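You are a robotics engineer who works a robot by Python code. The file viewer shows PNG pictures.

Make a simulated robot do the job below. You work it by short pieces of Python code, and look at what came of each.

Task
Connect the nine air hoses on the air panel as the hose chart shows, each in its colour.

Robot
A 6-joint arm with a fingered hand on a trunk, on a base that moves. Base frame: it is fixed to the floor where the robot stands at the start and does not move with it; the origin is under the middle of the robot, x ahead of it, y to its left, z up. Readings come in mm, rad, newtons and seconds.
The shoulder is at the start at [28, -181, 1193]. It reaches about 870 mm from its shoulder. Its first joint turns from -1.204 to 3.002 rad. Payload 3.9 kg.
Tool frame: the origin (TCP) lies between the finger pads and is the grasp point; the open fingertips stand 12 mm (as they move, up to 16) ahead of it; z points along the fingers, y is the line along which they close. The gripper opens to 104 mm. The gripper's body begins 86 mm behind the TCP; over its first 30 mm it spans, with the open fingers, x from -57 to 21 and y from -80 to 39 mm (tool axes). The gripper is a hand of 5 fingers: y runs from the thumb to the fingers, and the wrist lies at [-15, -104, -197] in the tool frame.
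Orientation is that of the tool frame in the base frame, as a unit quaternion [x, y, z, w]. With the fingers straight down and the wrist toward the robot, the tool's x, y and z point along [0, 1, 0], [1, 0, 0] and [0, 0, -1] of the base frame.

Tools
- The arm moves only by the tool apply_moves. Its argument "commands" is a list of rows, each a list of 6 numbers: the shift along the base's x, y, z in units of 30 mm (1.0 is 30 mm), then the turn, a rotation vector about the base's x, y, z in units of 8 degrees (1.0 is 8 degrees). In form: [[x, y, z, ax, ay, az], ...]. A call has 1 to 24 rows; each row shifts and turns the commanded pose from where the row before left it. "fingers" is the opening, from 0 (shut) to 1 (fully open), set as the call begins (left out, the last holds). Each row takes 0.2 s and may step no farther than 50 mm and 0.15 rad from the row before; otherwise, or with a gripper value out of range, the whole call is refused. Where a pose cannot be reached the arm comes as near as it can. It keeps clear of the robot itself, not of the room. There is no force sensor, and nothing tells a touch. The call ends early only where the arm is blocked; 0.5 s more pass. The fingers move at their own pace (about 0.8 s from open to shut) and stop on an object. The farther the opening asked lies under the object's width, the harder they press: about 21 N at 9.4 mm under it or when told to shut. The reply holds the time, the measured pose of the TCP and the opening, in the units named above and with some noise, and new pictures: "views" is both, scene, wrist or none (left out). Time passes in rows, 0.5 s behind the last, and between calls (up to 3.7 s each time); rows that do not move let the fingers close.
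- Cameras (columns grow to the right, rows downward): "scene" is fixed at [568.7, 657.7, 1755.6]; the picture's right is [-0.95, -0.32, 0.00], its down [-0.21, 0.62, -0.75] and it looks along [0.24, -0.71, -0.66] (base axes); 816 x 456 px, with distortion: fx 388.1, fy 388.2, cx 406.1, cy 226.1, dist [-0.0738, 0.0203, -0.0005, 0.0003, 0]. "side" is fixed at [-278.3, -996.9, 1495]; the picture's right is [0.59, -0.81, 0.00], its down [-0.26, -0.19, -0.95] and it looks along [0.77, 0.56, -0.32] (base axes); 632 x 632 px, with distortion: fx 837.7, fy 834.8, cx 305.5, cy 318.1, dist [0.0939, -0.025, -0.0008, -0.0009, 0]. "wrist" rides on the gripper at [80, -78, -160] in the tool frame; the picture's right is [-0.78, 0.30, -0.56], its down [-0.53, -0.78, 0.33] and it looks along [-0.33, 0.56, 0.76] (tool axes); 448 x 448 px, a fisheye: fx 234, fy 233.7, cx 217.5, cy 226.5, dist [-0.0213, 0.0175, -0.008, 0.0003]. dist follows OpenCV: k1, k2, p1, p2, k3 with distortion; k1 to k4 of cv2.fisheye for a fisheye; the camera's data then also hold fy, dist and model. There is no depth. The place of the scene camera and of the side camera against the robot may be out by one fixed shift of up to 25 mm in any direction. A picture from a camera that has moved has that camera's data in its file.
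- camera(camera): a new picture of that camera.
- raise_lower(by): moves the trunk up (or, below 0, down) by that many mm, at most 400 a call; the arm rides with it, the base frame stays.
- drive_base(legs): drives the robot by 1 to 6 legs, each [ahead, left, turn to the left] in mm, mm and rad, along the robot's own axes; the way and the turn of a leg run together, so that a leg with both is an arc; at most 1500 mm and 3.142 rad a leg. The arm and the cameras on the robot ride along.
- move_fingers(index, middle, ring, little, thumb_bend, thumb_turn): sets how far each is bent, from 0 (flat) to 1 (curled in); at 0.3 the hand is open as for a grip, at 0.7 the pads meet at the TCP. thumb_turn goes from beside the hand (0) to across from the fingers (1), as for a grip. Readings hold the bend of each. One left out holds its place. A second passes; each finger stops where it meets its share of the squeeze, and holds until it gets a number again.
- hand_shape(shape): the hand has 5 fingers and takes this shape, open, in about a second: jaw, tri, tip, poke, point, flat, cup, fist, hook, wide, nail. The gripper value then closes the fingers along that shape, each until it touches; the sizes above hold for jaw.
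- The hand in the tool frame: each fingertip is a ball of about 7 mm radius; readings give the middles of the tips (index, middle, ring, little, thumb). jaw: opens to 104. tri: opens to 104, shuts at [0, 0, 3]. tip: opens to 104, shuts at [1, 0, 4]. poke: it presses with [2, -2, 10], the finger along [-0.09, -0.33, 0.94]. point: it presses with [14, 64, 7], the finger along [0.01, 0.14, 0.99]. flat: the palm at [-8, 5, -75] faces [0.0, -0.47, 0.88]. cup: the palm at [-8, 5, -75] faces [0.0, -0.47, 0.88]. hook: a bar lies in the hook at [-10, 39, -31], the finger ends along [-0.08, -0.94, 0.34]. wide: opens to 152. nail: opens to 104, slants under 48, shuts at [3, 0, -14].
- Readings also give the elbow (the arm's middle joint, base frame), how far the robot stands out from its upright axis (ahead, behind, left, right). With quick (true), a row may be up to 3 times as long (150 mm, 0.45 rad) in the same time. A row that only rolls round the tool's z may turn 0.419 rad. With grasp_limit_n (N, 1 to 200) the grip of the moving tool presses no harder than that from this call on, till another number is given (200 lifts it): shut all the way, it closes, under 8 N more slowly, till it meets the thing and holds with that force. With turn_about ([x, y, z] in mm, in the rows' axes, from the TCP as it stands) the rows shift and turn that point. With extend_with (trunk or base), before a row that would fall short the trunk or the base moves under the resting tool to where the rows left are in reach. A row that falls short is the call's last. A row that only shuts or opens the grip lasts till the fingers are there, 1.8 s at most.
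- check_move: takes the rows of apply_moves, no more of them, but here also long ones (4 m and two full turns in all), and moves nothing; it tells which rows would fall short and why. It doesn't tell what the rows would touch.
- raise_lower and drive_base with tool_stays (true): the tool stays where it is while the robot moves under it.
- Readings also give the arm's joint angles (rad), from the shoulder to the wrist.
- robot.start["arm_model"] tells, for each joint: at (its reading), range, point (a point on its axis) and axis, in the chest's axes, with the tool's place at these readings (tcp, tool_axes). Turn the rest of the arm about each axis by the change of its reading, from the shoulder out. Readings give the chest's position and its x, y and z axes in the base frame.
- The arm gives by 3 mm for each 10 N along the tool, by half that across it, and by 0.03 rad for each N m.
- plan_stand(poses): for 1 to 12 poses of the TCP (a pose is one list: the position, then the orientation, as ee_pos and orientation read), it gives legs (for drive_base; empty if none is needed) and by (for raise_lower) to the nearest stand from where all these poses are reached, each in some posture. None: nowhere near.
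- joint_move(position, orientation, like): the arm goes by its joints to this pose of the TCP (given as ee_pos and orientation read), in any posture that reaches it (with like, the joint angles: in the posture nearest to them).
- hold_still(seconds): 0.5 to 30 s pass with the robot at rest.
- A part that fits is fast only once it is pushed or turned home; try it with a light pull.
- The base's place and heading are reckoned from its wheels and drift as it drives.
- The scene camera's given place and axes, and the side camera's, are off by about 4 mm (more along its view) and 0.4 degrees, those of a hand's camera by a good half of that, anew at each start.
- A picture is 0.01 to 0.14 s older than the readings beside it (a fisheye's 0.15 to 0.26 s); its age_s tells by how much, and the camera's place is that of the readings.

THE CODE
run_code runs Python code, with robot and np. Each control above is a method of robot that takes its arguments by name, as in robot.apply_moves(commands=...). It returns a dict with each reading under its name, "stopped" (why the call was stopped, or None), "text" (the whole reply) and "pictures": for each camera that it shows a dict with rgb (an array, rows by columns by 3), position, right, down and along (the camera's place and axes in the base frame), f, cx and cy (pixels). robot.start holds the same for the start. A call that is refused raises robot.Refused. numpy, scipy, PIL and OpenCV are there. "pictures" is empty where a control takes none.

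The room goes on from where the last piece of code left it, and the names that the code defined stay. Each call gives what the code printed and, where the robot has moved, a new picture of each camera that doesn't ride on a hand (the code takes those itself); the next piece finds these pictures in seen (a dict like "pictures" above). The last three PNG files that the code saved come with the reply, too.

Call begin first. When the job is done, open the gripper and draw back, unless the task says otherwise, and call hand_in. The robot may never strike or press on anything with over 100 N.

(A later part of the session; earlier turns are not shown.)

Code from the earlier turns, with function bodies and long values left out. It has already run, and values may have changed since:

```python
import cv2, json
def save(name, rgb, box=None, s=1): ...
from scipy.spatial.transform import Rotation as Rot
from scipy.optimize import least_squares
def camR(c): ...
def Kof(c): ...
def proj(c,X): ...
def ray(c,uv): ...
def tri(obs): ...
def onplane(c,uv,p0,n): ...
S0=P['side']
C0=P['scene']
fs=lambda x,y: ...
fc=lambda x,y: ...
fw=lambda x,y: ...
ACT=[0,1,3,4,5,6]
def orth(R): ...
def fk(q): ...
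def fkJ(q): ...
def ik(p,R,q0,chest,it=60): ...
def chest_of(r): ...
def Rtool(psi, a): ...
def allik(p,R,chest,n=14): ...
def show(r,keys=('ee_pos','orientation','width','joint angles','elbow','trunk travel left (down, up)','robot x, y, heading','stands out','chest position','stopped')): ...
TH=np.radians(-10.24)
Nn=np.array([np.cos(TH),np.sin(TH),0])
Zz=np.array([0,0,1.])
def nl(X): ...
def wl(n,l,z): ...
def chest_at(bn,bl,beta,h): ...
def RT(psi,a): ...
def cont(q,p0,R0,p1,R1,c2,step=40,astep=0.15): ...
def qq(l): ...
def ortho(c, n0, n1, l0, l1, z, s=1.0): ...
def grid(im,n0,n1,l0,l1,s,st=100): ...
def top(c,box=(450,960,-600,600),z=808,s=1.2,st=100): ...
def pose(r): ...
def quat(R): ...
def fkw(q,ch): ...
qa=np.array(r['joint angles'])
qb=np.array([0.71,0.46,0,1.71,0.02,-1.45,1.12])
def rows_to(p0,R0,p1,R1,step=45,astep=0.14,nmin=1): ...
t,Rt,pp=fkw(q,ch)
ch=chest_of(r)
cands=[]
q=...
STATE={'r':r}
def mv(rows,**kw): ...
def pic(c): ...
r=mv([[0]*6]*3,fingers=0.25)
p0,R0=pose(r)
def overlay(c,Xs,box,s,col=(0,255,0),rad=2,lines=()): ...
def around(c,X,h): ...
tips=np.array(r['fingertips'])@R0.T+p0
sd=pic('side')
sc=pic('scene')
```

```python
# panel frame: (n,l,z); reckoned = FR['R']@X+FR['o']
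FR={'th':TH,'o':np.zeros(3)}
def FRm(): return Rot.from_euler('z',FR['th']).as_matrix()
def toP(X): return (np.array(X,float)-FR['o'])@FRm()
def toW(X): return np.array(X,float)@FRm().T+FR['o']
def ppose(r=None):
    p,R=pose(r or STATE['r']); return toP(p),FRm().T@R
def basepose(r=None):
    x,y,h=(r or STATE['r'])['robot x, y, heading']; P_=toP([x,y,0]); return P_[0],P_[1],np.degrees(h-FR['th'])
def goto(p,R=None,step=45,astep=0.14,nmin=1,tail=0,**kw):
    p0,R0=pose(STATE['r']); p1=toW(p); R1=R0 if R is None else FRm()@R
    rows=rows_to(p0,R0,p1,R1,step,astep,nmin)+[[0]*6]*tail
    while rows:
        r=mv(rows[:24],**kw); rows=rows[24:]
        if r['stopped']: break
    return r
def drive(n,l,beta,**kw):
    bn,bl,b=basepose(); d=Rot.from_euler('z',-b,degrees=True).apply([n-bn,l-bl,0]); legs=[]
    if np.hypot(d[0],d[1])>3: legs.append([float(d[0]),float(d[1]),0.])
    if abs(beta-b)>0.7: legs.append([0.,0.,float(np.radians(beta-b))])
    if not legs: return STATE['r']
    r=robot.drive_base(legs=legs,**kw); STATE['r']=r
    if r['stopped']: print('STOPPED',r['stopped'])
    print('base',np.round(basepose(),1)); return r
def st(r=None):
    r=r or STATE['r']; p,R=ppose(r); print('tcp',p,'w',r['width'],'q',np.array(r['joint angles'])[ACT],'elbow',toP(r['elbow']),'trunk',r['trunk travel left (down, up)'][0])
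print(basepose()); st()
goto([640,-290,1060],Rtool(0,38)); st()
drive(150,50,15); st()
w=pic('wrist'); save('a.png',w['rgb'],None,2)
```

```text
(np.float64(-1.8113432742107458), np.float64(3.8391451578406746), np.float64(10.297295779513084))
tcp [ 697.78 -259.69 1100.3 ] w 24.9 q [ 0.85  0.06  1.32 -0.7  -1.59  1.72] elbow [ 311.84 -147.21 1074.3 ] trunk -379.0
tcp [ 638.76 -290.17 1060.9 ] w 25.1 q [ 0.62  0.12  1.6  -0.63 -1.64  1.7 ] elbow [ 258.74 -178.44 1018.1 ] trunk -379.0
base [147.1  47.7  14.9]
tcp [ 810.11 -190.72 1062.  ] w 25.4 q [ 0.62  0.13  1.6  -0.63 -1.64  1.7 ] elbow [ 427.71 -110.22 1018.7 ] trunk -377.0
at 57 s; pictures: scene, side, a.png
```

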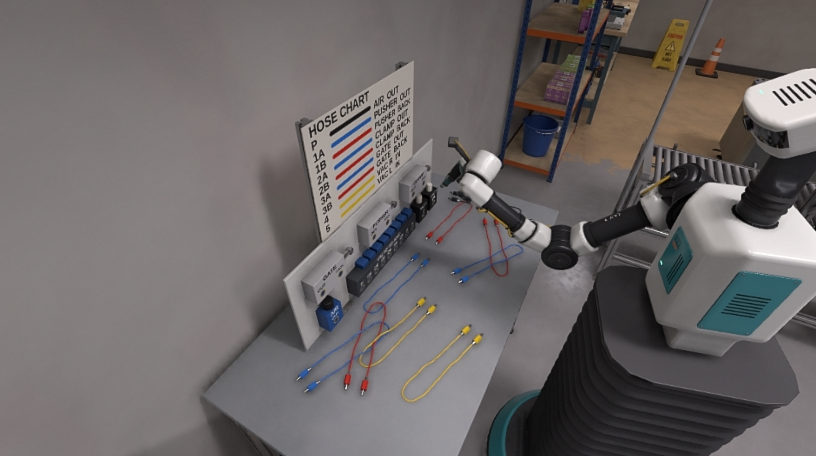

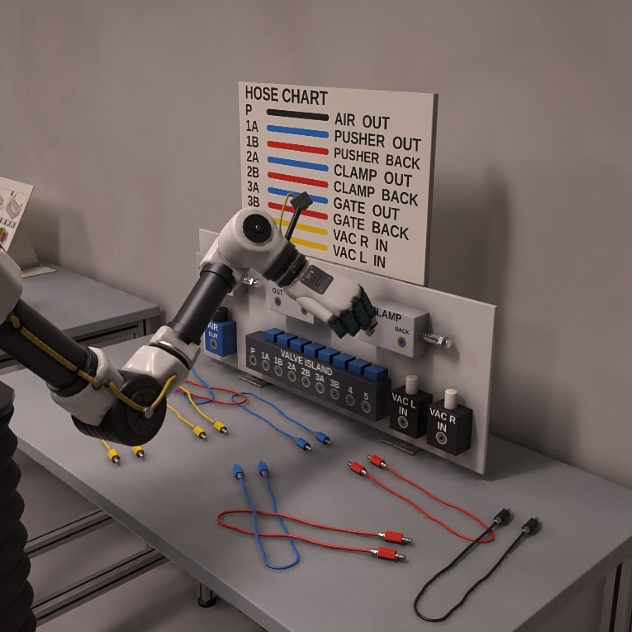

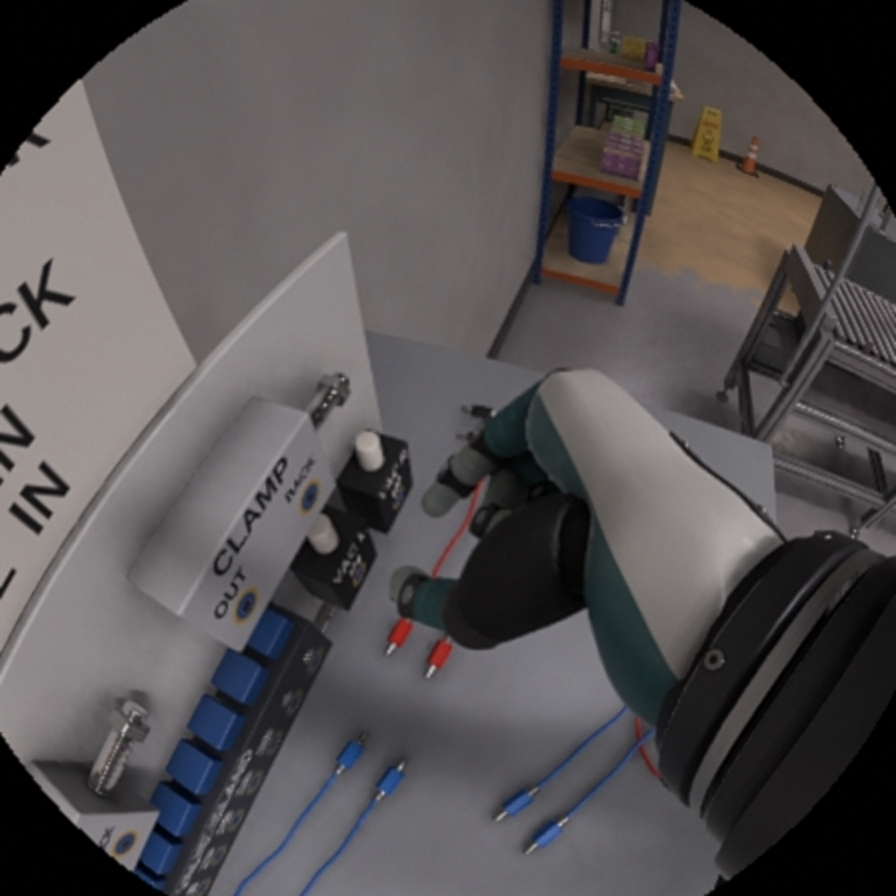

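```python
HS=np.array([[0,20,3,8],[0,-20,3,8],[80,-78,-160,24],[50,-80,-170,12],[-10,45,-35,10],[-28,45,-38,10],[-47,40,-50,10],[12,45,-80,12],[-45,35,-95,14],[-15,-30,-125,42],[-15,-70,-160,45],[-15,-104,-197,55],[0,-42,-60,14]],float)
def chestP(r=None):
    c,R=chest_of(r or STATE['r']); return toP(c),FRm().T@R
def plan(path,q=None,ch=None,verbose=False):
    # path: list of (p,R) in the panel frame from the present pose; returns last q, min elbow z, max n, min z of the hand, min joint margin
    ch=ch or chestP(); q=np.array(STATE['r']['joint angles']) if q is None else q
    p0,R0=fkw(q,ch)[:2]; ez=1e9; mn=-1e9; mz=1e9; q2=9
    for p1,R1 in path:
        p1=np.array(p1,float); rv=Rot.from_matrix(R1@R0.T).as_rotvec(); n=int(max(np.linalg.norm(p1-p0)/30,np.linalg.norm(rv)/.12))+1
        for i in range(1,n+1):
            p=p0+(p1-p0)*i/n; R=Rot.from_rotvec(rv*i/n).as_matrix()@R0
            qn,e,pts=ik(p,R,q,ch,30)
            if e>1 or np.abs(qn-q).max()>0.7: return None
            q=qn; ez=min(ez,pts[2][2]); S=HS[:,:3]@R.T+p; mn=max(mn,(S[:,0]+HS[:,3]).max()); mz=min(mz,(S[:,2]-HS[:,3]).min()); q2=min(q2,q[1])
        p0,R0=p1,R1
    return dict(q=q,elbow=round(ez),maxn=round(mn),minz=round(mz),q2=round(q2,2))
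def RR(psi,a,roll=0):
    R=Rtool(psi,a); h=np.array([np.cos(np.radians(psi)),np.sin(np.radians(psi)),0])
    return Rot.from_rotvec(h*np.radians(roll)).as_matrix()@R
def wpic(k=1):
    cs=[pic('wrist') for i in range(k)]; c=dict(cs[-1])
    if k>1:
        c['rgb']=np.mean([x['rgb'] for x in cs],0).round().astype(np.uint8)
        for key in ('position','right','down','along'): c[key]=np.mean([x[key] for x in cs],0)
    c['sd']=np.std([x['position'] for x in cs],0),np.std([x['along'] for x in cs],0)*1000
    return c
c=wpic(5); print(c['sd'],robot.camera(camera='wrist').keys())
views=[([780,-150,1000],RR(0,60)),([790,-250,950],RR(0,50)),([800,-330,930],RR(-15,55)),([780,-220,900],RR(20,50)),([790,-120,900],RR(30,55)),([780,-80,930],RR(50,45)),([800,-160,900],RR(0,40)),([760,-250,1000],RR(40,70)),([800,-260,1020],RR(0,45)),([770,-100,980],RR(70,50)),([780,-300,900],RR(10,60,-20)),([780,-200,930],RR(10,50,25))]
q=None
for v in views:
    o=plan([v],q); print(v[0],o)
    if o: q=o['q']
```

```text
(array([0., 0., 0.]), array([0., 0., 0.])) dict_keys(['stopped', 'text', 'taken', 'pictures'])
[780, -150, 1000] {'q': array([ 0.29, -0.04,  0.  ,  1.65, -0.98, -1.21,  2.22]), 'elbow': 964, 'maxn': 814, 'minz': 974, 'q2': np.float64(-0.04)}
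[790, -250, 950] {'q': array([ 0.27,  0.25,  0.  ,  1.58, -0.64, -1.28,  2.16]), 'elbow': 963, 'maxn': 800, 'minz': 936, 'q2': np.float64(0.03)}
[800, -330, 930] {'q': array([ 0.32,  0.33,  0.  ,  1.32, -0.72, -1.26,  2.5 ]), 'elbow': 975, 'maxn': 816, 'minz': 910, 'q2': np.float64(0.28)}
[780, -220, 900] {'q': array([ 0.1 ,  0.3 ,  0.  ,  1.63, -0.45, -0.95,  2.01]), 'elbow': 962, 'maxn': 810, 'minz': 886, 'q2': np.float64(0.3)}
[790, -120, 900] {'q': array([ 0.13,  0.1 ,  0.  ,  1.6 , -0.53, -0.78,  1.89]), 'elbow': 951, 'maxn': 810, 'minz': 880, 'q2': np.float64(0.1)}
[780, -80, 930] {'q': array([ 0.2 ,  0.14,  0.  ,  1.78, -0.08, -1.02,  1.29]), 'elbow': 952, 'maxn': 809, 'minz': 891, 'q2': np.float64(0.11)}
[800, -160, 900] {'q': array([ 0.41,  0.01,  0.  ,  1.33, -0.81, -1.32,  2.11]), 'elbow': 957, 'maxn': 810, 'minz': 890, 'q2': np.float64(0.01)}
[760, -250, 1000] {'q': array([-0.25,  0.86,  0.  ,  1.78, -0.36, -0.41,  2.62]), 'elbow': 960, 'maxn': 807, 'minz': 902, 'q2': np.float64(0.06)}
[800, -260, 1020] {'q': array([ 0.42,  0.3 ,  0.  ,  1.65, -0.52, -1.5 ,  1.95]), 'elbow': 986, 'maxn': 810, 'minz': 969, 'q2': np.float64(0.3)}
[770, -100, 980] {'q': array([ 0.16,  0.52,  0.  ,  1.9 ,  0.58, -0.96,  1.09]), 'elbow': 980, 'maxn': 811, 'minz': 966, 'q2': np.float64(0.31)}
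[780, -300, 900] {'q': array([ 0.03,  0.4 ,  0.  ,  1.34, -1.12, -0.77,  2.65]), 'elbow': 971, 'maxn': 807, 'minz': 884, 'q2': np.float64(0.4)}
[780, -200, 930] {'q': array([ 0.19,  0.35,  0.  ,  1.77, -0.09, -1.3 ,  2.18]), 'elbow': 965, 'maxn': 794, 'minz': 890, 'q2': np.float64(0.33)}
at 57 s; pictures: none, as the robot has not moved
```

```python
CAM0p=np.array([80,-78,-160.])
def hold(s=0.5):
    r=robot.hold_still(seconds=s); STATE['r']=r; return r
def rawlook(k=3):
    cs=[];rs=[]
    for i in range(k):
        rs.append(hold(0.5)); cs.append(pic('wrist'))
    c=dict(cs[-1]); c['rgb']=np.mean([x['rgb'] for x in cs],0).round().astype(np.uint8)
    for key in ('position','right','down','along'): c[key]=np.mean([x[key] for x in cs],0)
    c['tp']=np.mean([pose(x)[0] for x in rs],0); c['tR']=orth(np.mean([pose(x)[1] for x in rs],0))
    c['tips']=np.mean([x['fingertips'] for x in rs],0); c['width']=np.mean([x['width'] for x in rs]); c['q']=np.mean([x['joint angles'] for x in rs],0)
    c['sd']=np.std([x['position'] for x in cs],0),np.std([x['along'] for x in cs],0)*1000,np.std([x['ee_pos'] for x in rs],0)
    return c
def sgo(p,R=None,maxn=893,minz=815,minel=900,**kw):
    R=ppose()[1] if R is None else R
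    o=plan([(p,R)])
    if o is None or o['maxn']>maxn or o['minz']<minz or o['elbow']<minel: raise Exception(f'unsafe/unreachable {p} {o}')
    return goto(p,R,**kw)
CAL=[]
for v in views:
    r=sgo(*v)
    c=rawlook(4); CAL.append(c); p,R=ppose()
    print(v[0],toP(c['tp'])-v[0],np.degrees(Rot.from_matrix(FRm().T@c['tR']@v[1].T).as_rotvec()),c['sd'],c['tR'].T@(c['position']-c['tp']))
    if r['stopped']: break
ims=[c['rgb'] for c in CAL]
while len(ims)%4: ims.append(ims[0]*0)
save('a.png',np.vstack([np.hstack(ims[i:i+4]) for i in range(0,len(ims),4)]))
```

```text
[780, -150, 1000] [ 0.35 -2.84 -1.  ] [ 0.27  0.11 -0.17] (array([0.13, 0.33, 0.04]), array([0.81, 0.21, 0.68]), array([0.49, 0.28, 0.  ])) [  80.44  -77.8  -161.01]
[790, -250, 950] [ 0.24 -1.02  3.18] [-0.2  -0.27  0.01] (array([0., 0., 0.]), array([0.04, 0.04, 0.05]), array([0.04, 0.  , 0.04])) [  80.14  -77.93 -159.07]
[800, -330, 930] [-0.03  3.   -4.12] [0.16 0.33 0.18] (array([0.05, 0.13, 0.07]), array([0.11, 0.05, 0.08]), array([0.  , 0.12, 0.11])) [  80.96  -77.26 -160.87]
[780, -220, 900] [ 0.63 -0.08  0.4 ] [ 0.02 -0.62  0.04] (array([0.04, 0.04, 0.04]), array([0.09, 0.13, 0.04]), array([0.04, 0.09, 0.  ])) [  81.58  -80.72 -159.83]
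[790, -120, 900] [ 1.21 -0.44  0.85] [-0.    0.43 -0.34] (array([0.  , 0.09, 0.04]), array([0.04, 0.04, 0.07]), array([0.  , 0.04, 0.05])) [  79.63  -79.22 -159.61]
[780, -80, 930] [0.01 0.22 0.73] [-0.02  0.18  0.42] (array([0.  , 0.04, 0.04]), array([0.04, 0.08, 0.  ]), array([0.  , 0.04, 0.04])) [  79.17  -79.17 -159.41]
[800, -160, 900] [-1.61 -0.02 -0.97] [ 0.11 -0.13  0.14] (array([0.  , 0.04, 0.04]), array([0.07, 0.  , 0.  ]), array([0.04, 0.  , 0.04])) [  79.45  -77.46 -158.96]
[760, -250, 1000] [ 0.94 -0.14 -1.87] [-0.11 -0.28 -0.34] (array([0.04, 0.04, 0.04]), array([0.05, 0.09, 0.07]), array([0.05, 0.04, 0.04])) [  81.01  -78.65 -159.44]
[800, -260, 1020] [ 0.07 -0.88  0.9 ] [-0.06 -0.1  -0.09] (array([0.12, 0.13, 0.  ]), array([0.15, 0.11, 0.04]), array([0.09, 0.09, 0.  ])) [  77.89  -77.49 -161.23]
[770, -100, 980] [-1.29  0.75  2.78] [0.02 0.39 0.02] (array([0.  , 0.04, 0.  ]), array([0.04, 0.12, 0.  ]), array([0.04, 0.04, 0.04])) [  79.1   -80.17 -160.35]
[780, -300, 900] [ 0.81  1.2  -1.72] [-0.21 -0.26 -0.11] (array([0.  , 0.04, 0.04]), array([0.07, 0.09, 0.17]), array([0.05, 0.05, 0.04])) [  79.63  -78.91 -161.2 ]
[780, -200, 930] [-0.65 -2.83 -0.27] [-0.07 -0.1  -0.01] (array([0.  , 0.05, 0.  ]), array([0.  , 0.28, 0.04]), array([0.04, 0.09, 0.04])) [  80.81  -78.44 -159.86]
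at 100 s; pictures: scene, side, a.png
```

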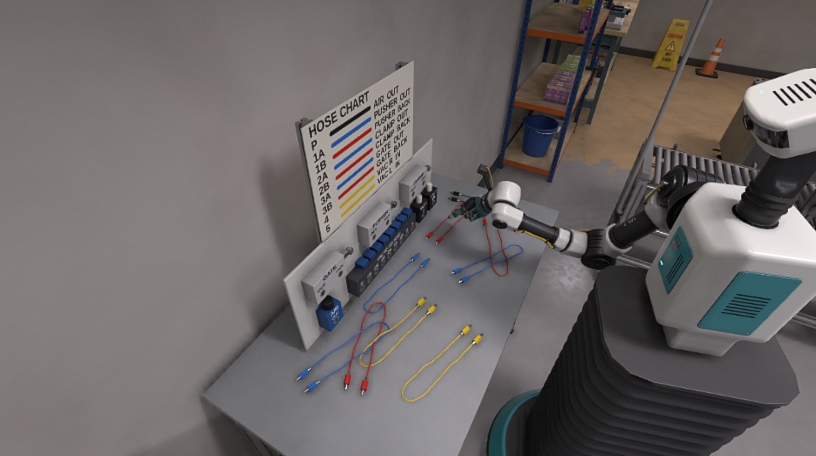

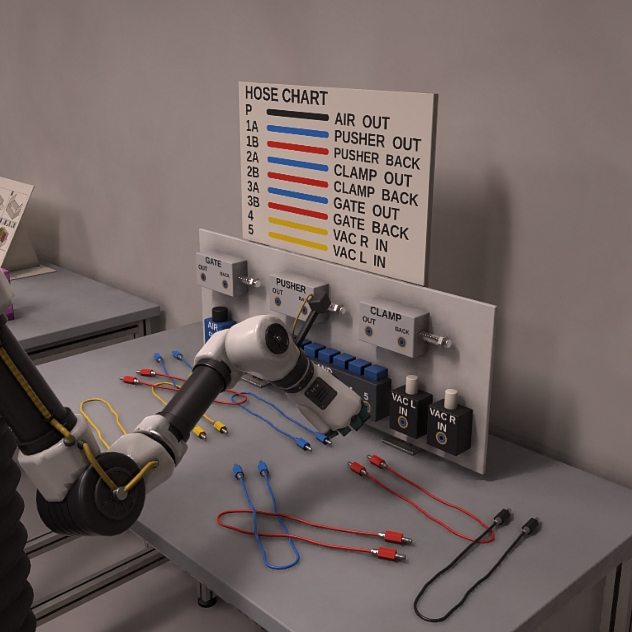

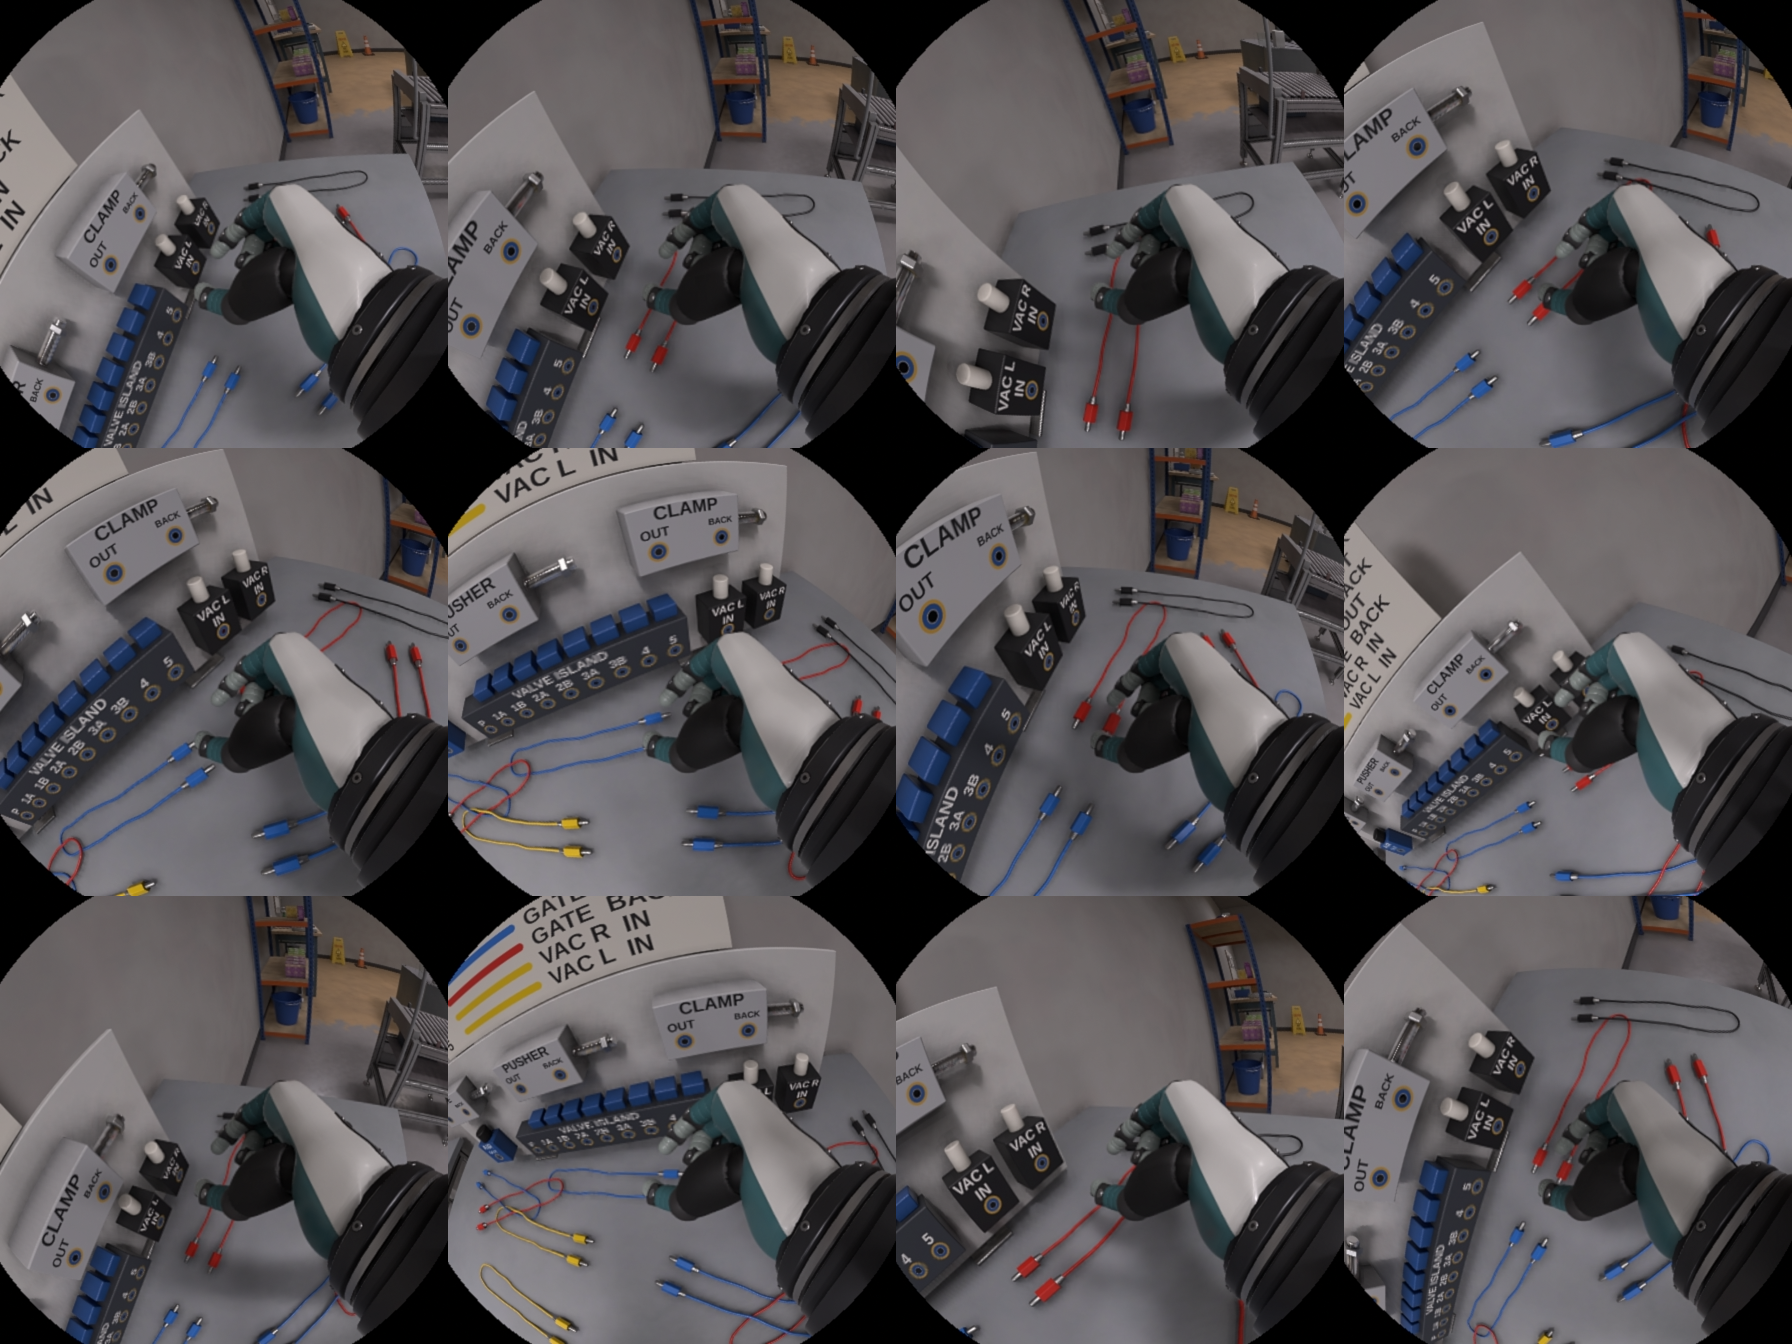

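```python
def camP(c):
    d=dict(c); d['position']=toP(c['position']); M=FRm()
    for k in ('right','down','along'): d[k]=np.array(c[k])@M
    if 'tp' in c: d['tp']=toP(c['tp']); d['tR']=M.T@c['tR']
    return d
PORT={'GO':(907,324.5,1018),'GB':(907,252.5,1018),'PO':(907,94,1018),'PB':(907,22,1018),'CO':(907,-136.5,1018),'CB':(907,-208,1018),'AIR':(907,295,879),'VL':(907,-225,879),'VR':(907,-300,879)}
for i,k in enumerate(['P','1A','1B','2A','2B','3A','3B','4','5']): PORT[k]=(907,171-38.6*i,879)
PORT={k:np.array(v,float) for k,v in PORT.items()}
def rect(c,X,u,v,hw,hh,s):
    a=(np.arange(int(2*hw*s))+.5)/s-hw; b=(np.arange(int(2*hh*s))+.5)/s-hh; A,B=np.meshgrid(a,b)
    Y=np.array(X)+A[...,None]*np.array(u)+B[...,None]*np.array(v)
    uv=proj(c,Y.reshape(-1,3)).reshape(*A.shape,2).astype(np.float32)
    return cv2.remap(c['rgb'],uv[...,0],uv[...,1],cv2.INTER_CUBIC)
UL=np.array([0,-1.,0]); VD=np.array([0,0,-1.])
rows=[]
for k in ['CO','CB','PB','VL','VR','5','4','3A']:
    rows.append(np.hstack([rect(camP(c),PORT[k],UL,VD,25,25,3) for c in CAL]))
save('a.png',np.vstack(rows))
```

```text
at 100 s; pictures: a.png
```

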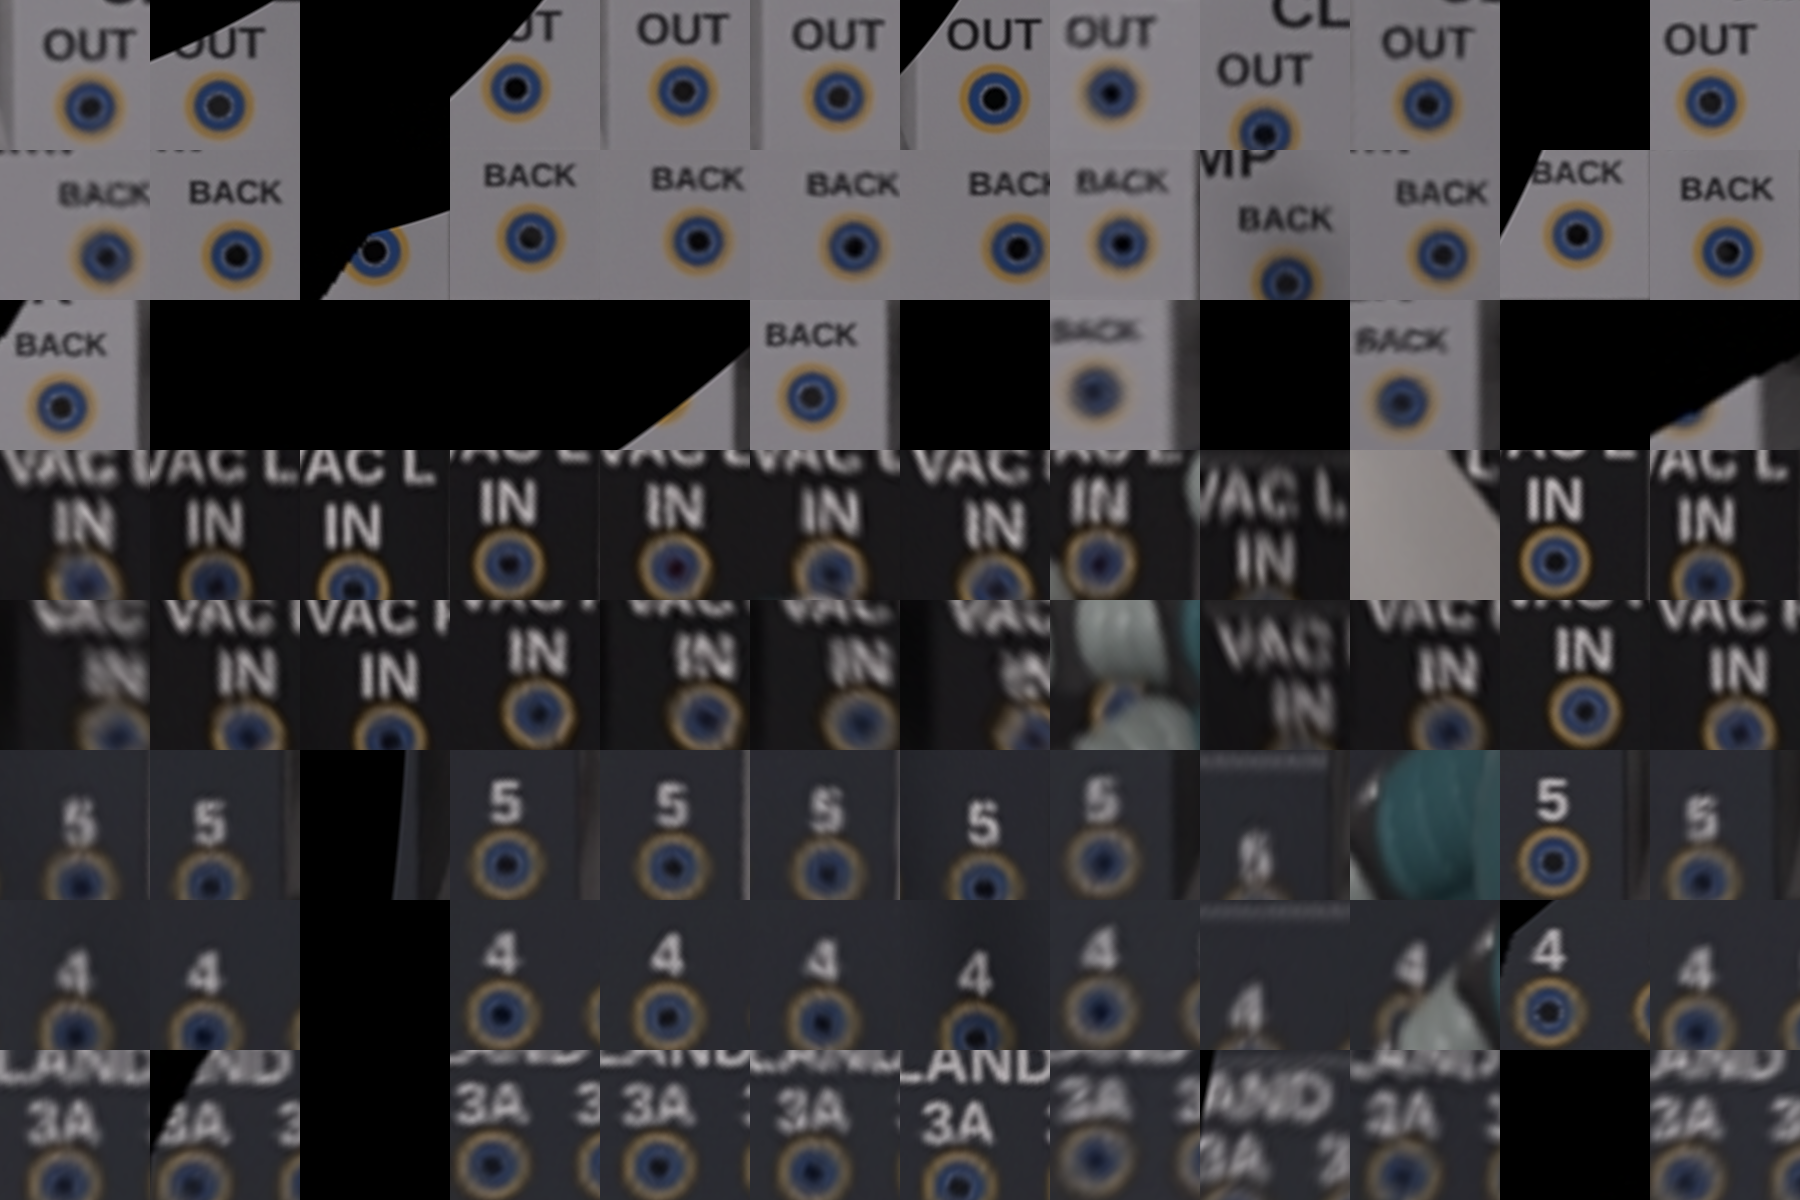

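```python
def ringT(bg,s=3,hw=14,blur=1.0):
    a=(np.arange(int(2*hw*s))+.5)/s-hw; A,B=np.meshgrid(a,a); r_=np.hypot(A,B)
    T=np.zeros(A.shape+(3,),np.float32); T[:]=bg
    T[r_<11.6]=(140,110,65); T[r_<8.8]=(40,58,100); T[r_<3.8]=(15,15,20)
    return cv2.GaussianBlur(T,(0,0),blur*s)
def feat(im):
    im=im.astype(np.float32); g=im.mean(2); return np.dstack([g*0.7,(im[...,0]-im[...,2])])
def findring(c,k,win=12,s=3):
    X=PORT[k]; u=proj(c,X)[0]; H,W=c['rgb'].shape[:2]
    if not(6<u[0]<W-6 and 6<u[1]<H-6): return None
    if c['model']=='fisheye' and np.hypot(u[0]-c['cx'],u[1]-c['cy'])>235: return None
    bg=(135,130,135) if X[2]>950 else ((30,55,110) if k=='AIR' else (42,42,48))
    d=X-c['position']; res=np.linalg.norm(d)/c['f']/np.sqrt(abs(d[0])/np.linalg.norm(d))
    T=feat(ringT(bg,s,13,max(.7,.7*res))); I=feat(rect(c,X,UL,VD,13+win,13+win,s))
    M=cv2.matchTemplate(I,T,cv2.TM_CCOEFF_NORMED); j,i=np.unravel_index(M.argmax(),M.shape)
    if not(0<i<M.shape[1]-1 and 0<j<M.shape[0]-1): return None
    sp=lambda a,b,c_:(a-c_)/(2*(a-2*b+c_))
    dx=(i+sp(*M[j,i-1:i+2]))/s-win; dy=(j+sp(*M[j-1:j+2,i]))/s-win
    Y=X+dx*UL+dy*VD
    return proj(c,Y)[0],float(M.max()),Y
for k in PORT: PORT[k]=PORT[k]+[-10,0,-3]
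OBS=[]
for i,c in enumerate(CAL):
    cp=camP(c); s_=''
    for k in PORT:
        f=findring(cp,k)
        if f and f[1]>0.6: OBS.append((i,k,f[0],f[1])); s_+=f'{k}:{f[1]:.2f}{(f[2]-PORT[k])[1:].round(1)} '
    print(i,s_)
```

```text
0 CO:0.92[-2.2 -1.5] CB:0.91[-4.1 -1.5] VL:0.75[ 3.4 -4.5] VR:0.74[-3.7 -5. ] 2A:0.85[ 0.7 -3.8] 2B:0.86[ 0.8 -4. ] 3A:0.87[ 0.9 -4.1] 3B:0.86[ 1.  -4.2] 4:0.85[ 1.  -4.2] 5:0.84[ 0.9 -4.4] 
1 CO:0.91[-0.2 -1.6] CB:0.91[-1.8 -1.4] VL:0.83[ 5.7 -3.8] VR:0.77[-0.5 -3.5] 3B:0.86[ 2.1 -3.7] 4:0.85[ 2.3 -3.6] 5:0.87[ 2.6 -3.7] 
2 VL:0.87[ 6.3 -5.3] VR:0.86[-0.7 -5.5] 
3 CO:0.81[1.2 0.6] CB:0.91[-0.2  1. ] VL:0.85[ 7.6 -1.2] VR:0.84[ 1.6 -1. ] 2B:0.87[ 3.5 -1.7] 3A:0.88[ 3.6 -1.5] 3B:0.88[ 3.9 -1.5] 4:0.87[ 4.1 -1.3] 5:0.89[ 4.3 -1.3] 
4 CO:0.91[-0.9 -0.5] CB:0.92[-2.5 -0.4] VL:0.84[ 5.7 -3. ] VR:0.79[-0.7 -3.1] 1A:0.82[ 0.3 -2.1] 1B:0.85[ 0.8 -2.2] 2A:0.88[ 1.3 -2.3] 2B:0.88[ 1.6 -2.4] 3A:0.89[ 1.8 -2.5] 3B:0.88[ 2.1 -2.6] 4:0.88[ 2.3 -2.6] 5:0.88[ 2.5 -2.7] 
5 PO:0.90[ 0.3 -0.6] PB:0.91[-0.2 -0.5] CO:0.92[-1.6 -0.4] CB:0.92[-3.3 -0.4] VR:0.78[-1.5 -3.1] P:0.80[-0.9 -1.7] 1A:0.81[-0.3 -2. ] 1B:0.84[ 0.2 -2. ] 2A:0.86[ 0.7 -2.1] 2B:0.86[ 1.  -2.2] 3A:0.87[ 1.2 -2.2] 3B:0.86[ 1.5 -2.4] 4:0.86[ 1.7 -2.4] 5:0.86[ 1.9 -2.5] 
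6 CO:0.90[-2.6 -0.9] CB:0.93[-5.  -0.8] VL:0.79[ 2.9 -4.3] VR:0.73[-4.5 -4.8] 3A:0.90[ 0.6 -3.4] 3B:0.89[ 0.7 -3.6] 4:0.87[ 0.7 -3.7] 5:0.87[ 0.6 -3.8] 
7 PO:0.85[-1.   1.2] PB:0.87[-0.6  1.1] CO:0.91[-0.3  0.9] CB:0.91[-1.3  0.8] VL:0.80[ 6.4 -0.8] P:0.69[-3.2  1. ] 1A:0.68[-2.1  0.8] 1B:0.70[-1.4  0.4] 2A:0.73[-0.4  0.3] 2B:0.76[0.3 0.2] 3A:0.81[0.7 0.2] 3B:0.81[ 1.5 -0. ] 4:0.83[ 1.9 -0. ] 5:0.83[ 2.6 -0.3] 
8 CO:0.93[ 0.2 -5.2] CB:0.92[-2.3 -5. ] VL:0.71[ 5.1 -8.7] VR:0.64[-2.2 -8.6] 3B:0.80[ 3.5 -9. ] 4:0.81[ 3.2 -8.6] 5:0.81[ 3.  -8.7] 
9 GB:0.83[0.4 0.4] PO:0.88[ 0.7 -0.1] PB:0.91[ 0.4 -0.5] CO:0.92[-1.1 -1. ] CB:0.93[-2.8 -1.3] VR:0.78[-0.8 -4.1] P:0.70[-0.5 -1.1] 1A:0.75[ 0.2 -1.6] 1B:0.68[ 0.2 -1.1] 2A:0.72[ 1.  -1.2] 2B:0.77[ 1.4 -1.9] 3A:0.80[ 1.9 -2.4] 3B:0.78[ 2.1 -2.7] 
10 CB:0.91[-0.2 -0.5] VL:0.88[ 7.5 -3.5] VR:0.87[ 1.1 -3.4] 5:0.90[ 4.7 -3.5] 
11 CO:0.92[ 0.5 -0.9] CB:0.92[-1.2 -0.9] VL:0.83[ 6.1 -3.5] VR:0.82[-0.3 -3.8] 1A:0.72[ 0.7 -2.6] 1B:0.70[ 1.1 -2.8] 2A:0.79[ 1.8 -3. ] 2B:0.81[ 2.1 -3. ] 3A:0.84[ 2.3 -3. ] 3B:0.84[ 2.6 -3.1] 4:0.85[ 2.8 -3.1] 5:0.86[ 3.1 -3.2]
at 100 s; pictures: none, as the robot has not moved
```

```python
# nominal camera axes in tool frame
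CAM0R=orth(np.mean([camR(c)@c['tR'] for c in CAL],0))  # rows: right,down,along in tool axes
CAM0p=np.mean([c['tR'].T@(c['position']-c['tp']) for c in CAL],0); print(CAM0R.round(3),CAM0p)
CAM0p=np.array([80,-78.5,-160.])
def mkcam(c,pos,R):
    d=dict(c); d['position']=pos; d['right'],d['down'],d['along']=R; return d
keys=sorted(set(o[1] for o in OBS)-{'GB'})
OB=[o for o in OBS if o[3]>0.78 and o[1] in keys]; keys=sorted(set(o[1] for o in OB))
def rv2R(v): return cv2.Rodrigues(np.array(v,float))[0]
def ba(mode,pervw,sp=0.7,sr=0.003):
    cps=[camP(c) for c in CAL]
    base=[(c['position'],camR(c)) if mode=='cam' else (c['tp']+c['tR']@CAM0p,CAM0R@c['tR'].T) for c in cps]
    def unpack(x):
        ex=x[:6]; th,nu,nlw,zu,zl=x[6:11]; ls=x[11:11+len(keys)]; pv=x[11+len(keys):].reshape(-1,6)
        PP={k:np.array([(nu if PORT[k][2]>950 else nlw)+th*l,l,zu if PORT[k][2]>950 else zl]) for k,l in zip(keys,ls)}
        return ex,PP,pv
    def res(x):
        ex,PP,pv=unpack(x); out=[]; cams=[]
        for i,(pos,R) in enumerate(base):
            e=ex+(pv[i] if pervw else 0)
            cams.append(mkcam(cps[i],pos+R.T@e[:3],rv2R(e[3:])@R))
        for i,k,uv,sc in OB: out.append((proj(cams[i],PP[k])[0]-uv)/0.15)
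        out=np.concatenate(out)
        pri=[ex[:3]/3,ex[3:]/0.005]
        if pervw: pri+=[(pv[:,:3]/sp).ravel(),(pv[:,3:]/sr).ravel()]
        return np.concatenate([out]+pri)
    x0=np.r_[np.zeros(6),0,897,897,1015,873,[PORT[k][1] for k in keys],np.zeros(6*len(CAL) if pervw else 0)]
    s=least_squares(res,x0,loss='soft_l1',x_scale='jac'); ex,PP,pv=unpack(s.x)
    print(mode,pervw,'rms px',np.sqrt(np.mean((s.fun[:2*len(OB)]*.15)**2)),'ex',ex[:3],np.degrees(ex[3:]),'plane',np.degrees(s.x[6]),s.x[7:11])
    print({k:round(PP[k][1],1) for k in keys})
    if pervw: print(np.c_[pv[:,:3],np.degrees(pv[:,3:])])
    return s.x,ex,PP
ba('cam',False); ba('tool',False); xb=ba('cam',True); ba('tool',True);
```

```text
[[-0.78  0.3  -0.56]
 [-0.54 -0.78  0.33]
 [-0.33  0.56  0.76]] [  79.98  -78.6  -160.07]
cam False rms px 0.5016939659340006 ex [-0.   -0.17  0.73] [ 0.19 -0.25 -0.15] plane 0.3475902873932733 [ 893.68  894.14 1014.89  875.29]
{'1A': np.float64(128.9), '1B': np.float64(91.1), '2A': np.float64(53.6), '2B': np.float64(15.8), '3A': np.float64(-22.4), '3B': np.float64(-60.2), '4': np.float64(-98.1), '5': np.float64(-135.9), 'CB': np.float64(-209.7), 'CO': np.float64(-138.1), 'P': np.float64(166.3), 'PB': np.float64(18.9), 'PO': np.float64(90.2), 'VL': np.float64(-218.8), 'VR': np.float64(-298.5)}
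tool False rms px 0.3768645930362495 ex [-2.13  1.03  0.47] [ 0.02 -0.12 -0.09] plane 0.30357386451474905 [ 896.44  896.97 1015.2   874.9 ]
{'1A': np.float64(132.4), '1B': np.float64(94.3), '2A': np.float64(56.6), '2B': np.float64(18.2), '3A': np.float64(-19.8), '3B': np.float64(-58.0), '4': np.float64(-96.1), '5': np.float64(-134.2), 'CB': np.float64(-208.1), 'CO': np.float64(-136.0), 'P': np.float64(171.1), 'PB': np.float64(22.6), 'PO': np.float64(94.6), 'VL': np.float64(-217.5), 'VR': np.float64(-297.7)}
cam True rms px 0.029143925486708973 ex [ 0.43 -0.17  0.44] [ 0.18 -0.11 -0.08] plane 0.294556049840564 [ 893.99  894.3  1014.84  875.15]
{'1A': np.float64(130.2), '1B': np.float64(92.3), '2A': np.float64(54.4), '2B': np.float64(16.3), '3A': np.float64(-21.7), '3B': np.float64(-59.7), '4': np.float64(-97.7), '5': np.float64(-135.6), 'CB': np.float64(-209.6), 'CO': np.float64(-137.7), 'P': np.float64(168.2), 'PB': np.float64(20.0), 'PO': np.float64(91.7), 'VL': np.float64(-218.5), 'VR': np.float64(-298.5)}
[[-0.3   0.31  0.6  -0.03  0.05 -0.02]
 [ 0.35 -0.22 -0.36  0.04 -0.03  0.  ]
 [-0.1   0.11 -0.04  0.03  0.03 -0.  ]
 [ 0.74 -0.01  0.41  0.   -0.19 -0.09]
 [ 0.22 -0.23 -0.62 -0.09 -0.    0.02]
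 [ 0.14  0.06 -0.21  0.03  0.07 -0.01]
 [-0.01  0.27 -0.37  0.03  0.05  0.1 ]
 [ 0.19  0.59 -0.02  0.11 -0.02  0.1 ]
 [-0.85 -0.2  -0.05  0.02 -0.   -0.09]
 [-0.44  0.03  0.38  0.02  0.01  0.06]
 [-0.05 -0.53  0.08 -0.19 -0.03 -0.07]
 [ 0.02 -0.15  0.25  0.04 -0.01 -0.01]]
tool True rms px 0.03280809606080877 ex [-1.54 -0.41  0.27] [ 0.18 -0.09 -0.01] plane 0.18053403531588869 [ 896.35  896.6  1015.21  874.87]
{'1A': np.float64(132.5), '1B': np.float64(94.4), '2A': np.float64(56.4), '2B': np.float64(18.1), '3A': np.float64(-20.1), '3B': np.float64(-58.2), '4': np.float64(-96.4), '5': np.float64(-134.5), 'CB': np.float64(-208.7), 'CO': np.float64(-136.5), 'P': np.float64(170.6), 'PB': np.float64(21.8), 'PO': np.float64(93.8), 'VL': np.float64(-217.8), 'VR': np.float64(-298.2)}
[[-0.08 -0.25 -0.15 -0.08  0.01  0.01]
 [-0.12 -0.17  0.2   0.02 -0.01 -0.07]
 [-0.1  -0.12 -0.31 -0.    0.06 -0.01]
 [-0.71  0.89 -0.69 -0.02 -0.05  0.01]
 [-0.02  0.43 -0.15  0.07  0.04  0.1 ]
 [ 0.26  0.18  0.48  0.08  0.02  0.02]
 [-0.19  0.54  0.58  0.04  0.    0.01]
 [-0.12  0.05  0.38 -0.02 -0.01 -0.01]
 [ 0.53 -0.33 -0.2   0.16 -0.05 -0.11]
 [ 0.41  0.03  0.08 -0.09  0.02  0.03]
 [ 0.52 -0.63 -0.38 -0.06 -0.05 -0.04]
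 [-0.48 -0.38  0.16 -0.   -0.04  0.05]]
at 100 s; pictures: none, as the robot has not moved
```

```python
CAM0p=np.array([80,-78.6,-160.])
def fused(c):
    # tool pose from both readings (frame of c)
    R1=c['tR']; R2=camR(c).T@CAM0R; R=orth(R1+R2)
    mid=(c['tp']+c['position'])/2
    return mid-R@CAM0p/2,R
def ba2(cps,OB,keys):
    base=[fused(c) for c in cps]
    def unpack(x):
        ex=x[:6]; th,n0,zu,zl=x[6:10]; ls=x[10:10+len(keys)]; pv=x[10+len(keys):].reshape(-1,6)
        return ex,{k:np.array([n0+th*l,l,zu if PORT[k][2]>950 else zl]) for k,l in zip(keys,ls)},pv
    def res(x):
        ex,PP,pv=unpack(x); cams=[]
        for i,(p,R) in enumerate(base):
            R=rv2R(pv[i,3:])@R; p=p+pv[i,:3]
            cams.append(mkcam(cps[i],p+R@(CAM0p+ex[:3]),rv2R(ex[3:])@CAM0R@R.T))
        out=[(proj(cams[i],PP[k])[0]-uv)/0.05 for i,k,uv,sc in OB]
        return np.concatenate(out+[ex[:3]/2,ex[3:]/0.004,(pv[:,:3]/.45).ravel(),(pv[:,3:]/.0018).ravel(),[(PP['P'][1]-PP['5'][1]-304)/.1]])
    x0=np.r_[np.zeros(6),0,895,1015,875,[PORT[k][1] for k in keys],np.zeros(6*len(cps))]
    s=least_squares(res,x0,loss='soft_l1',x_scale='jac'); ex,PP,pv=unpack(s.x)
    cov=np.linalg.inv(s.jac.T@s.jac); print('ex',ex[:3],np.degrees(ex[3:]),'sd',np.sqrt(np.diag(cov))[:3],'plane',np.degrees(s.x[6]),s.x[7:10]); print(pv.std(0)*[1,1,1,57,57,57])
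    return s.x,ex,PP
x,ex,PP=ba2([camP(c) for c in CAL],OB,keys)
CAMp=CAM0p+ex[:3]; CAMR=rv2R(ex[3:])@CAM0R
Wd={k:toW(v) for k,v in PP.items()}; FR['th']-=x[6]
for k in Wd: PORT[k]=toP(Wd[k])
PN=np.mean([PORT[k][0] for k in Wd]); ZU=PORT['CO'][2]; ZL=PORT['5'][2]
d=PORT['PO'][1]-PORT['CO'][1]
PORT['GO']=PORT['PO']+[0,d,0]; PORT['GB']=PORT['PB']+[0,d,0]; PORT['AIR']=np.array([PN,293,ZL])
print({k:v.round(1).tolist() for k,v in PORT.items()})
def fixcal(c):
    c=camP(c); c['position']=c['position']+[-11,-2,-4]
    for it in range(2):
        ob=[(k,)+f for k in PORT for f in [findring(c,k,8)] if f and f[1]>0.6]
        R=camR(c); pos=c['position']
        def res(x):
            cc=mkcam(c,pos+x[:3],rv2R(x[3:])@R)
            return np.concatenate([(proj(cc,PORT[o[0]])[0]-o[1])/.15 for o in ob if o[0]!='AIR']+[x[:3]/6,x[3:]/.006])
        s=least_squares(res,np.zeros(6),loss='soft_l1'); c=mkcam(c,pos+s.x[:3],rv2R(s.x[3:])@R)
        print(s.x[:3],np.degrees(s.x[3:]),[(o[0],round(o[2],2),(proj(c,PORT[o[0]])[0]-o[1]).round(1).tolist()) for o in ob])
    return c
FIX={'side':fixcal(S0),'scene':fixcal(C0)}
def fpic(name):
    d=dict(FIX[name]); d['rgb']=pic(name)['rgb']; return d
```

```text
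ex [0.27 0.5  0.71] [ 0.22 -0.15 -0.02] sd [0.69 0.39 0.59] plane 0.25603987555559216 [ 895.01 1014.61  874.87]
[0.29 0.26 0.35 0.05 0.04 0.06]
{'GO': [895.0, 325.9, 1014.6], 'GB': [895.0, 254.1, 1014.6], 'PO': [895.0, 96.3, 1014.6], 'PB': [895.0, 24.5, 1014.6], 'CO': [895.0, -133.4, 1014.6], 'CB': [895.0, -205.4, 1014.6], 'AIR': [895.0, 293.0, 874.9], 'VL': [895.0, -214.3, 874.9], 'VR': [895.0, -294.3, 874.9], 'P': [895.0, 172.7, 874.9], '1A': [895.0, 134.7, 874.9], '1B': [895.0, 96.7, 874.9], '2A': [895.0, 58.9, 874.9], '2B': [895.0, 20.8, 874.9], '3A': [895.0, -17.3, 874.9], '3B': [895.0, -55.3, 874.9], '4': [895.0, -93.3, 874.9], '5': [895.0, -131.3, 874.9]}
[ 8.28 10.03 -4.9 ] [0.01 0.04 0.04] [('GO', 0.87, [-0.0, 0.0]), ('GB', 0.89, [0.2, 0.1]), ('PO', 0.88, [-0.0, -0.0]), ('PB', 0.88, [0.0, 0.0]), ('CO', 0.9, [-0.1, 0.0]), ('CB', 0.91, [-0.0, 0.0]), ('AIR', 0.69, [2.1, 0.9]), ('VL', 0.74, [0.0, -0.1]), ('VR', 0.76, [0.0, 0.0]), ('P', 0.71, [0.1, 0.0]), ('1A', 0.71, [-0.1, -0.0]), ('1B', 0.78, [-0.1, -0.1]), ('2A', 0.8, [-0.0, -0.0]), ('2B', 0.8, [0.0, -0.0]), ('3A', 0.77, [-0.0, -0.0]), ('3B', 0.8, [-0.0, -0.1]), ('4', 0.79, [-0.0, 0.1]), ('5', 0.79, [0.1, 0.0])]
[ 0.61 -0.09 -0.31] [-0.01  0.02 -0.  ] [('GO', 0.86, [-0.0, 0.0]), ('GB', 0.88, [0.2, 0.1]), ('PO', 0.88, [-0.0, -0.0]), ('PB', 0.88, [0.0, 0.0]), ('CO', 0.89, [-0.0, 0.0]), ('CB', 0.9, [-0.0, 0.0]), ('AIR', 0.68, [2.1, 0.9]), ('VL', 0.73, [0.0, -0.1]), ('VR', 0.74, [0.1, 0.0]), ('P', 0.7, [0.1, 0.0]), ('1A', 0.7, [-0.1, -0.0]), ('1B', 0.77, [-0.1, -0.1]), ('2A', 0.79, [-0.0, -0.0]), ('2B', 0.79, [0.0, -0.0]), ('3A', 0.76, [-0.0, -0.0]), ('3B', 0.79, [-0.1, -0.1]), ('4', 0.78, [-0.0, 0.1]), ('5', 0.78, [0.1, 0.1])]
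[-1.73  0.4  -1.32] [ 0.1  -0.07  0.03] [('GO', 0.81, [0.0, 0.0])]
[ 1.74  0.37 -1.54] [ 0.01 -0.1  -0.15] [('GO', 0.82, [0.1, -0.1]), ('GB', 0.82, [-0.0, 0.0]), ('PO', 0.75, [-0.1, 0.1]), ('PB', 0.73, [0.0, 0.0]), ('CO', 0.76, [0.1, 0.0]), ('CB', 0.77, [-0.0, -0.1])]
at 100 s; pictures: none, as the robot has not moved
```

```python
USED=set()
def refine(c,sp=0.5,sr=0.002,win=5,verbose=False,minsc=0.78,skip=()):
    # c in the panel frame with tp,tR; refine the tool pose by the rings
    p,R=fused(c); cam=lambda p,R:mkcam(c,p+R@CAMp,CAMR@R.T)
    c0=cam(p,R)
    ob=[(k,)+f for k in PORT if k not in USED and k not in skip for f in [findring(c0,k,win)] if f and f[1]>minsc]
    x=np.zeros(6)
    if ob:
        def res(x):
            cc=cam(p+x[:3],rv2R(x[3:])@R)
            return np.concatenate([(proj(cc,PORT[o[0]])[0]-o[1])/.07 for o in ob]+[x[:3]/sp,x[3:]/sr])
        s=least_squares(res,x,loss='soft_l1'); x=s.x
        if verbose: print('rings',[o[0] for o in ob],'shift',x[:3],np.degrees(x[3:]),'max res px',round(np.abs(s.fun[:-6]).max()*.07,2))
    elif verbose: print('no rings')
    d=cam(p+x[:3],rv2R(x[3:])@R); d['tp']=p+x[:3]; d['tR']=rv2R(x[3:])@R; d['rp']=p; d['rR']=R; d['ob']=ob
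    return d
def look(k=1,**kw): return refine(camP(rawlook(k)),**kw)
PORT['AIR']=np.array([PN,298,ZL])
V=[]
for v in [([800,-215,850],RR(90,35)),([800,-230,850],RR(45,35)),([790,-200,850],RR(0,35))]:
    sgo(*v); V.append(look(3,verbose=True))
X0=np.array([842,-195,808.])
save('a.png',np.hstack([overlay(c,[],around(c,X0,50),6) for c in V]))
save('b.png',np.hstack([top(c,(790,890,-250,-150),808,6,10) for c in V]))
```

```text
rings ['CO', 'CB', 'VL', '2B', '3A', '3B', '4', '5'] shift [ 0.61 -0.58 -0.82] [-0.04 -0.06  0.11] max res px 0.17
rings ['CB', 'VL', 'VR', '3B', '4', '5'] shift [-0.32 -0.56 -0.07] [ 0.   -0.02  0.03] max res px 0.15
rings ['VL', 'VR', '4', '5'] shift [ 0.15 -0.22  0.  ] [-0.04  0.   -0.08] max res px 0.03
at 111 s; pictures: scene, side, a.png, b.png
```

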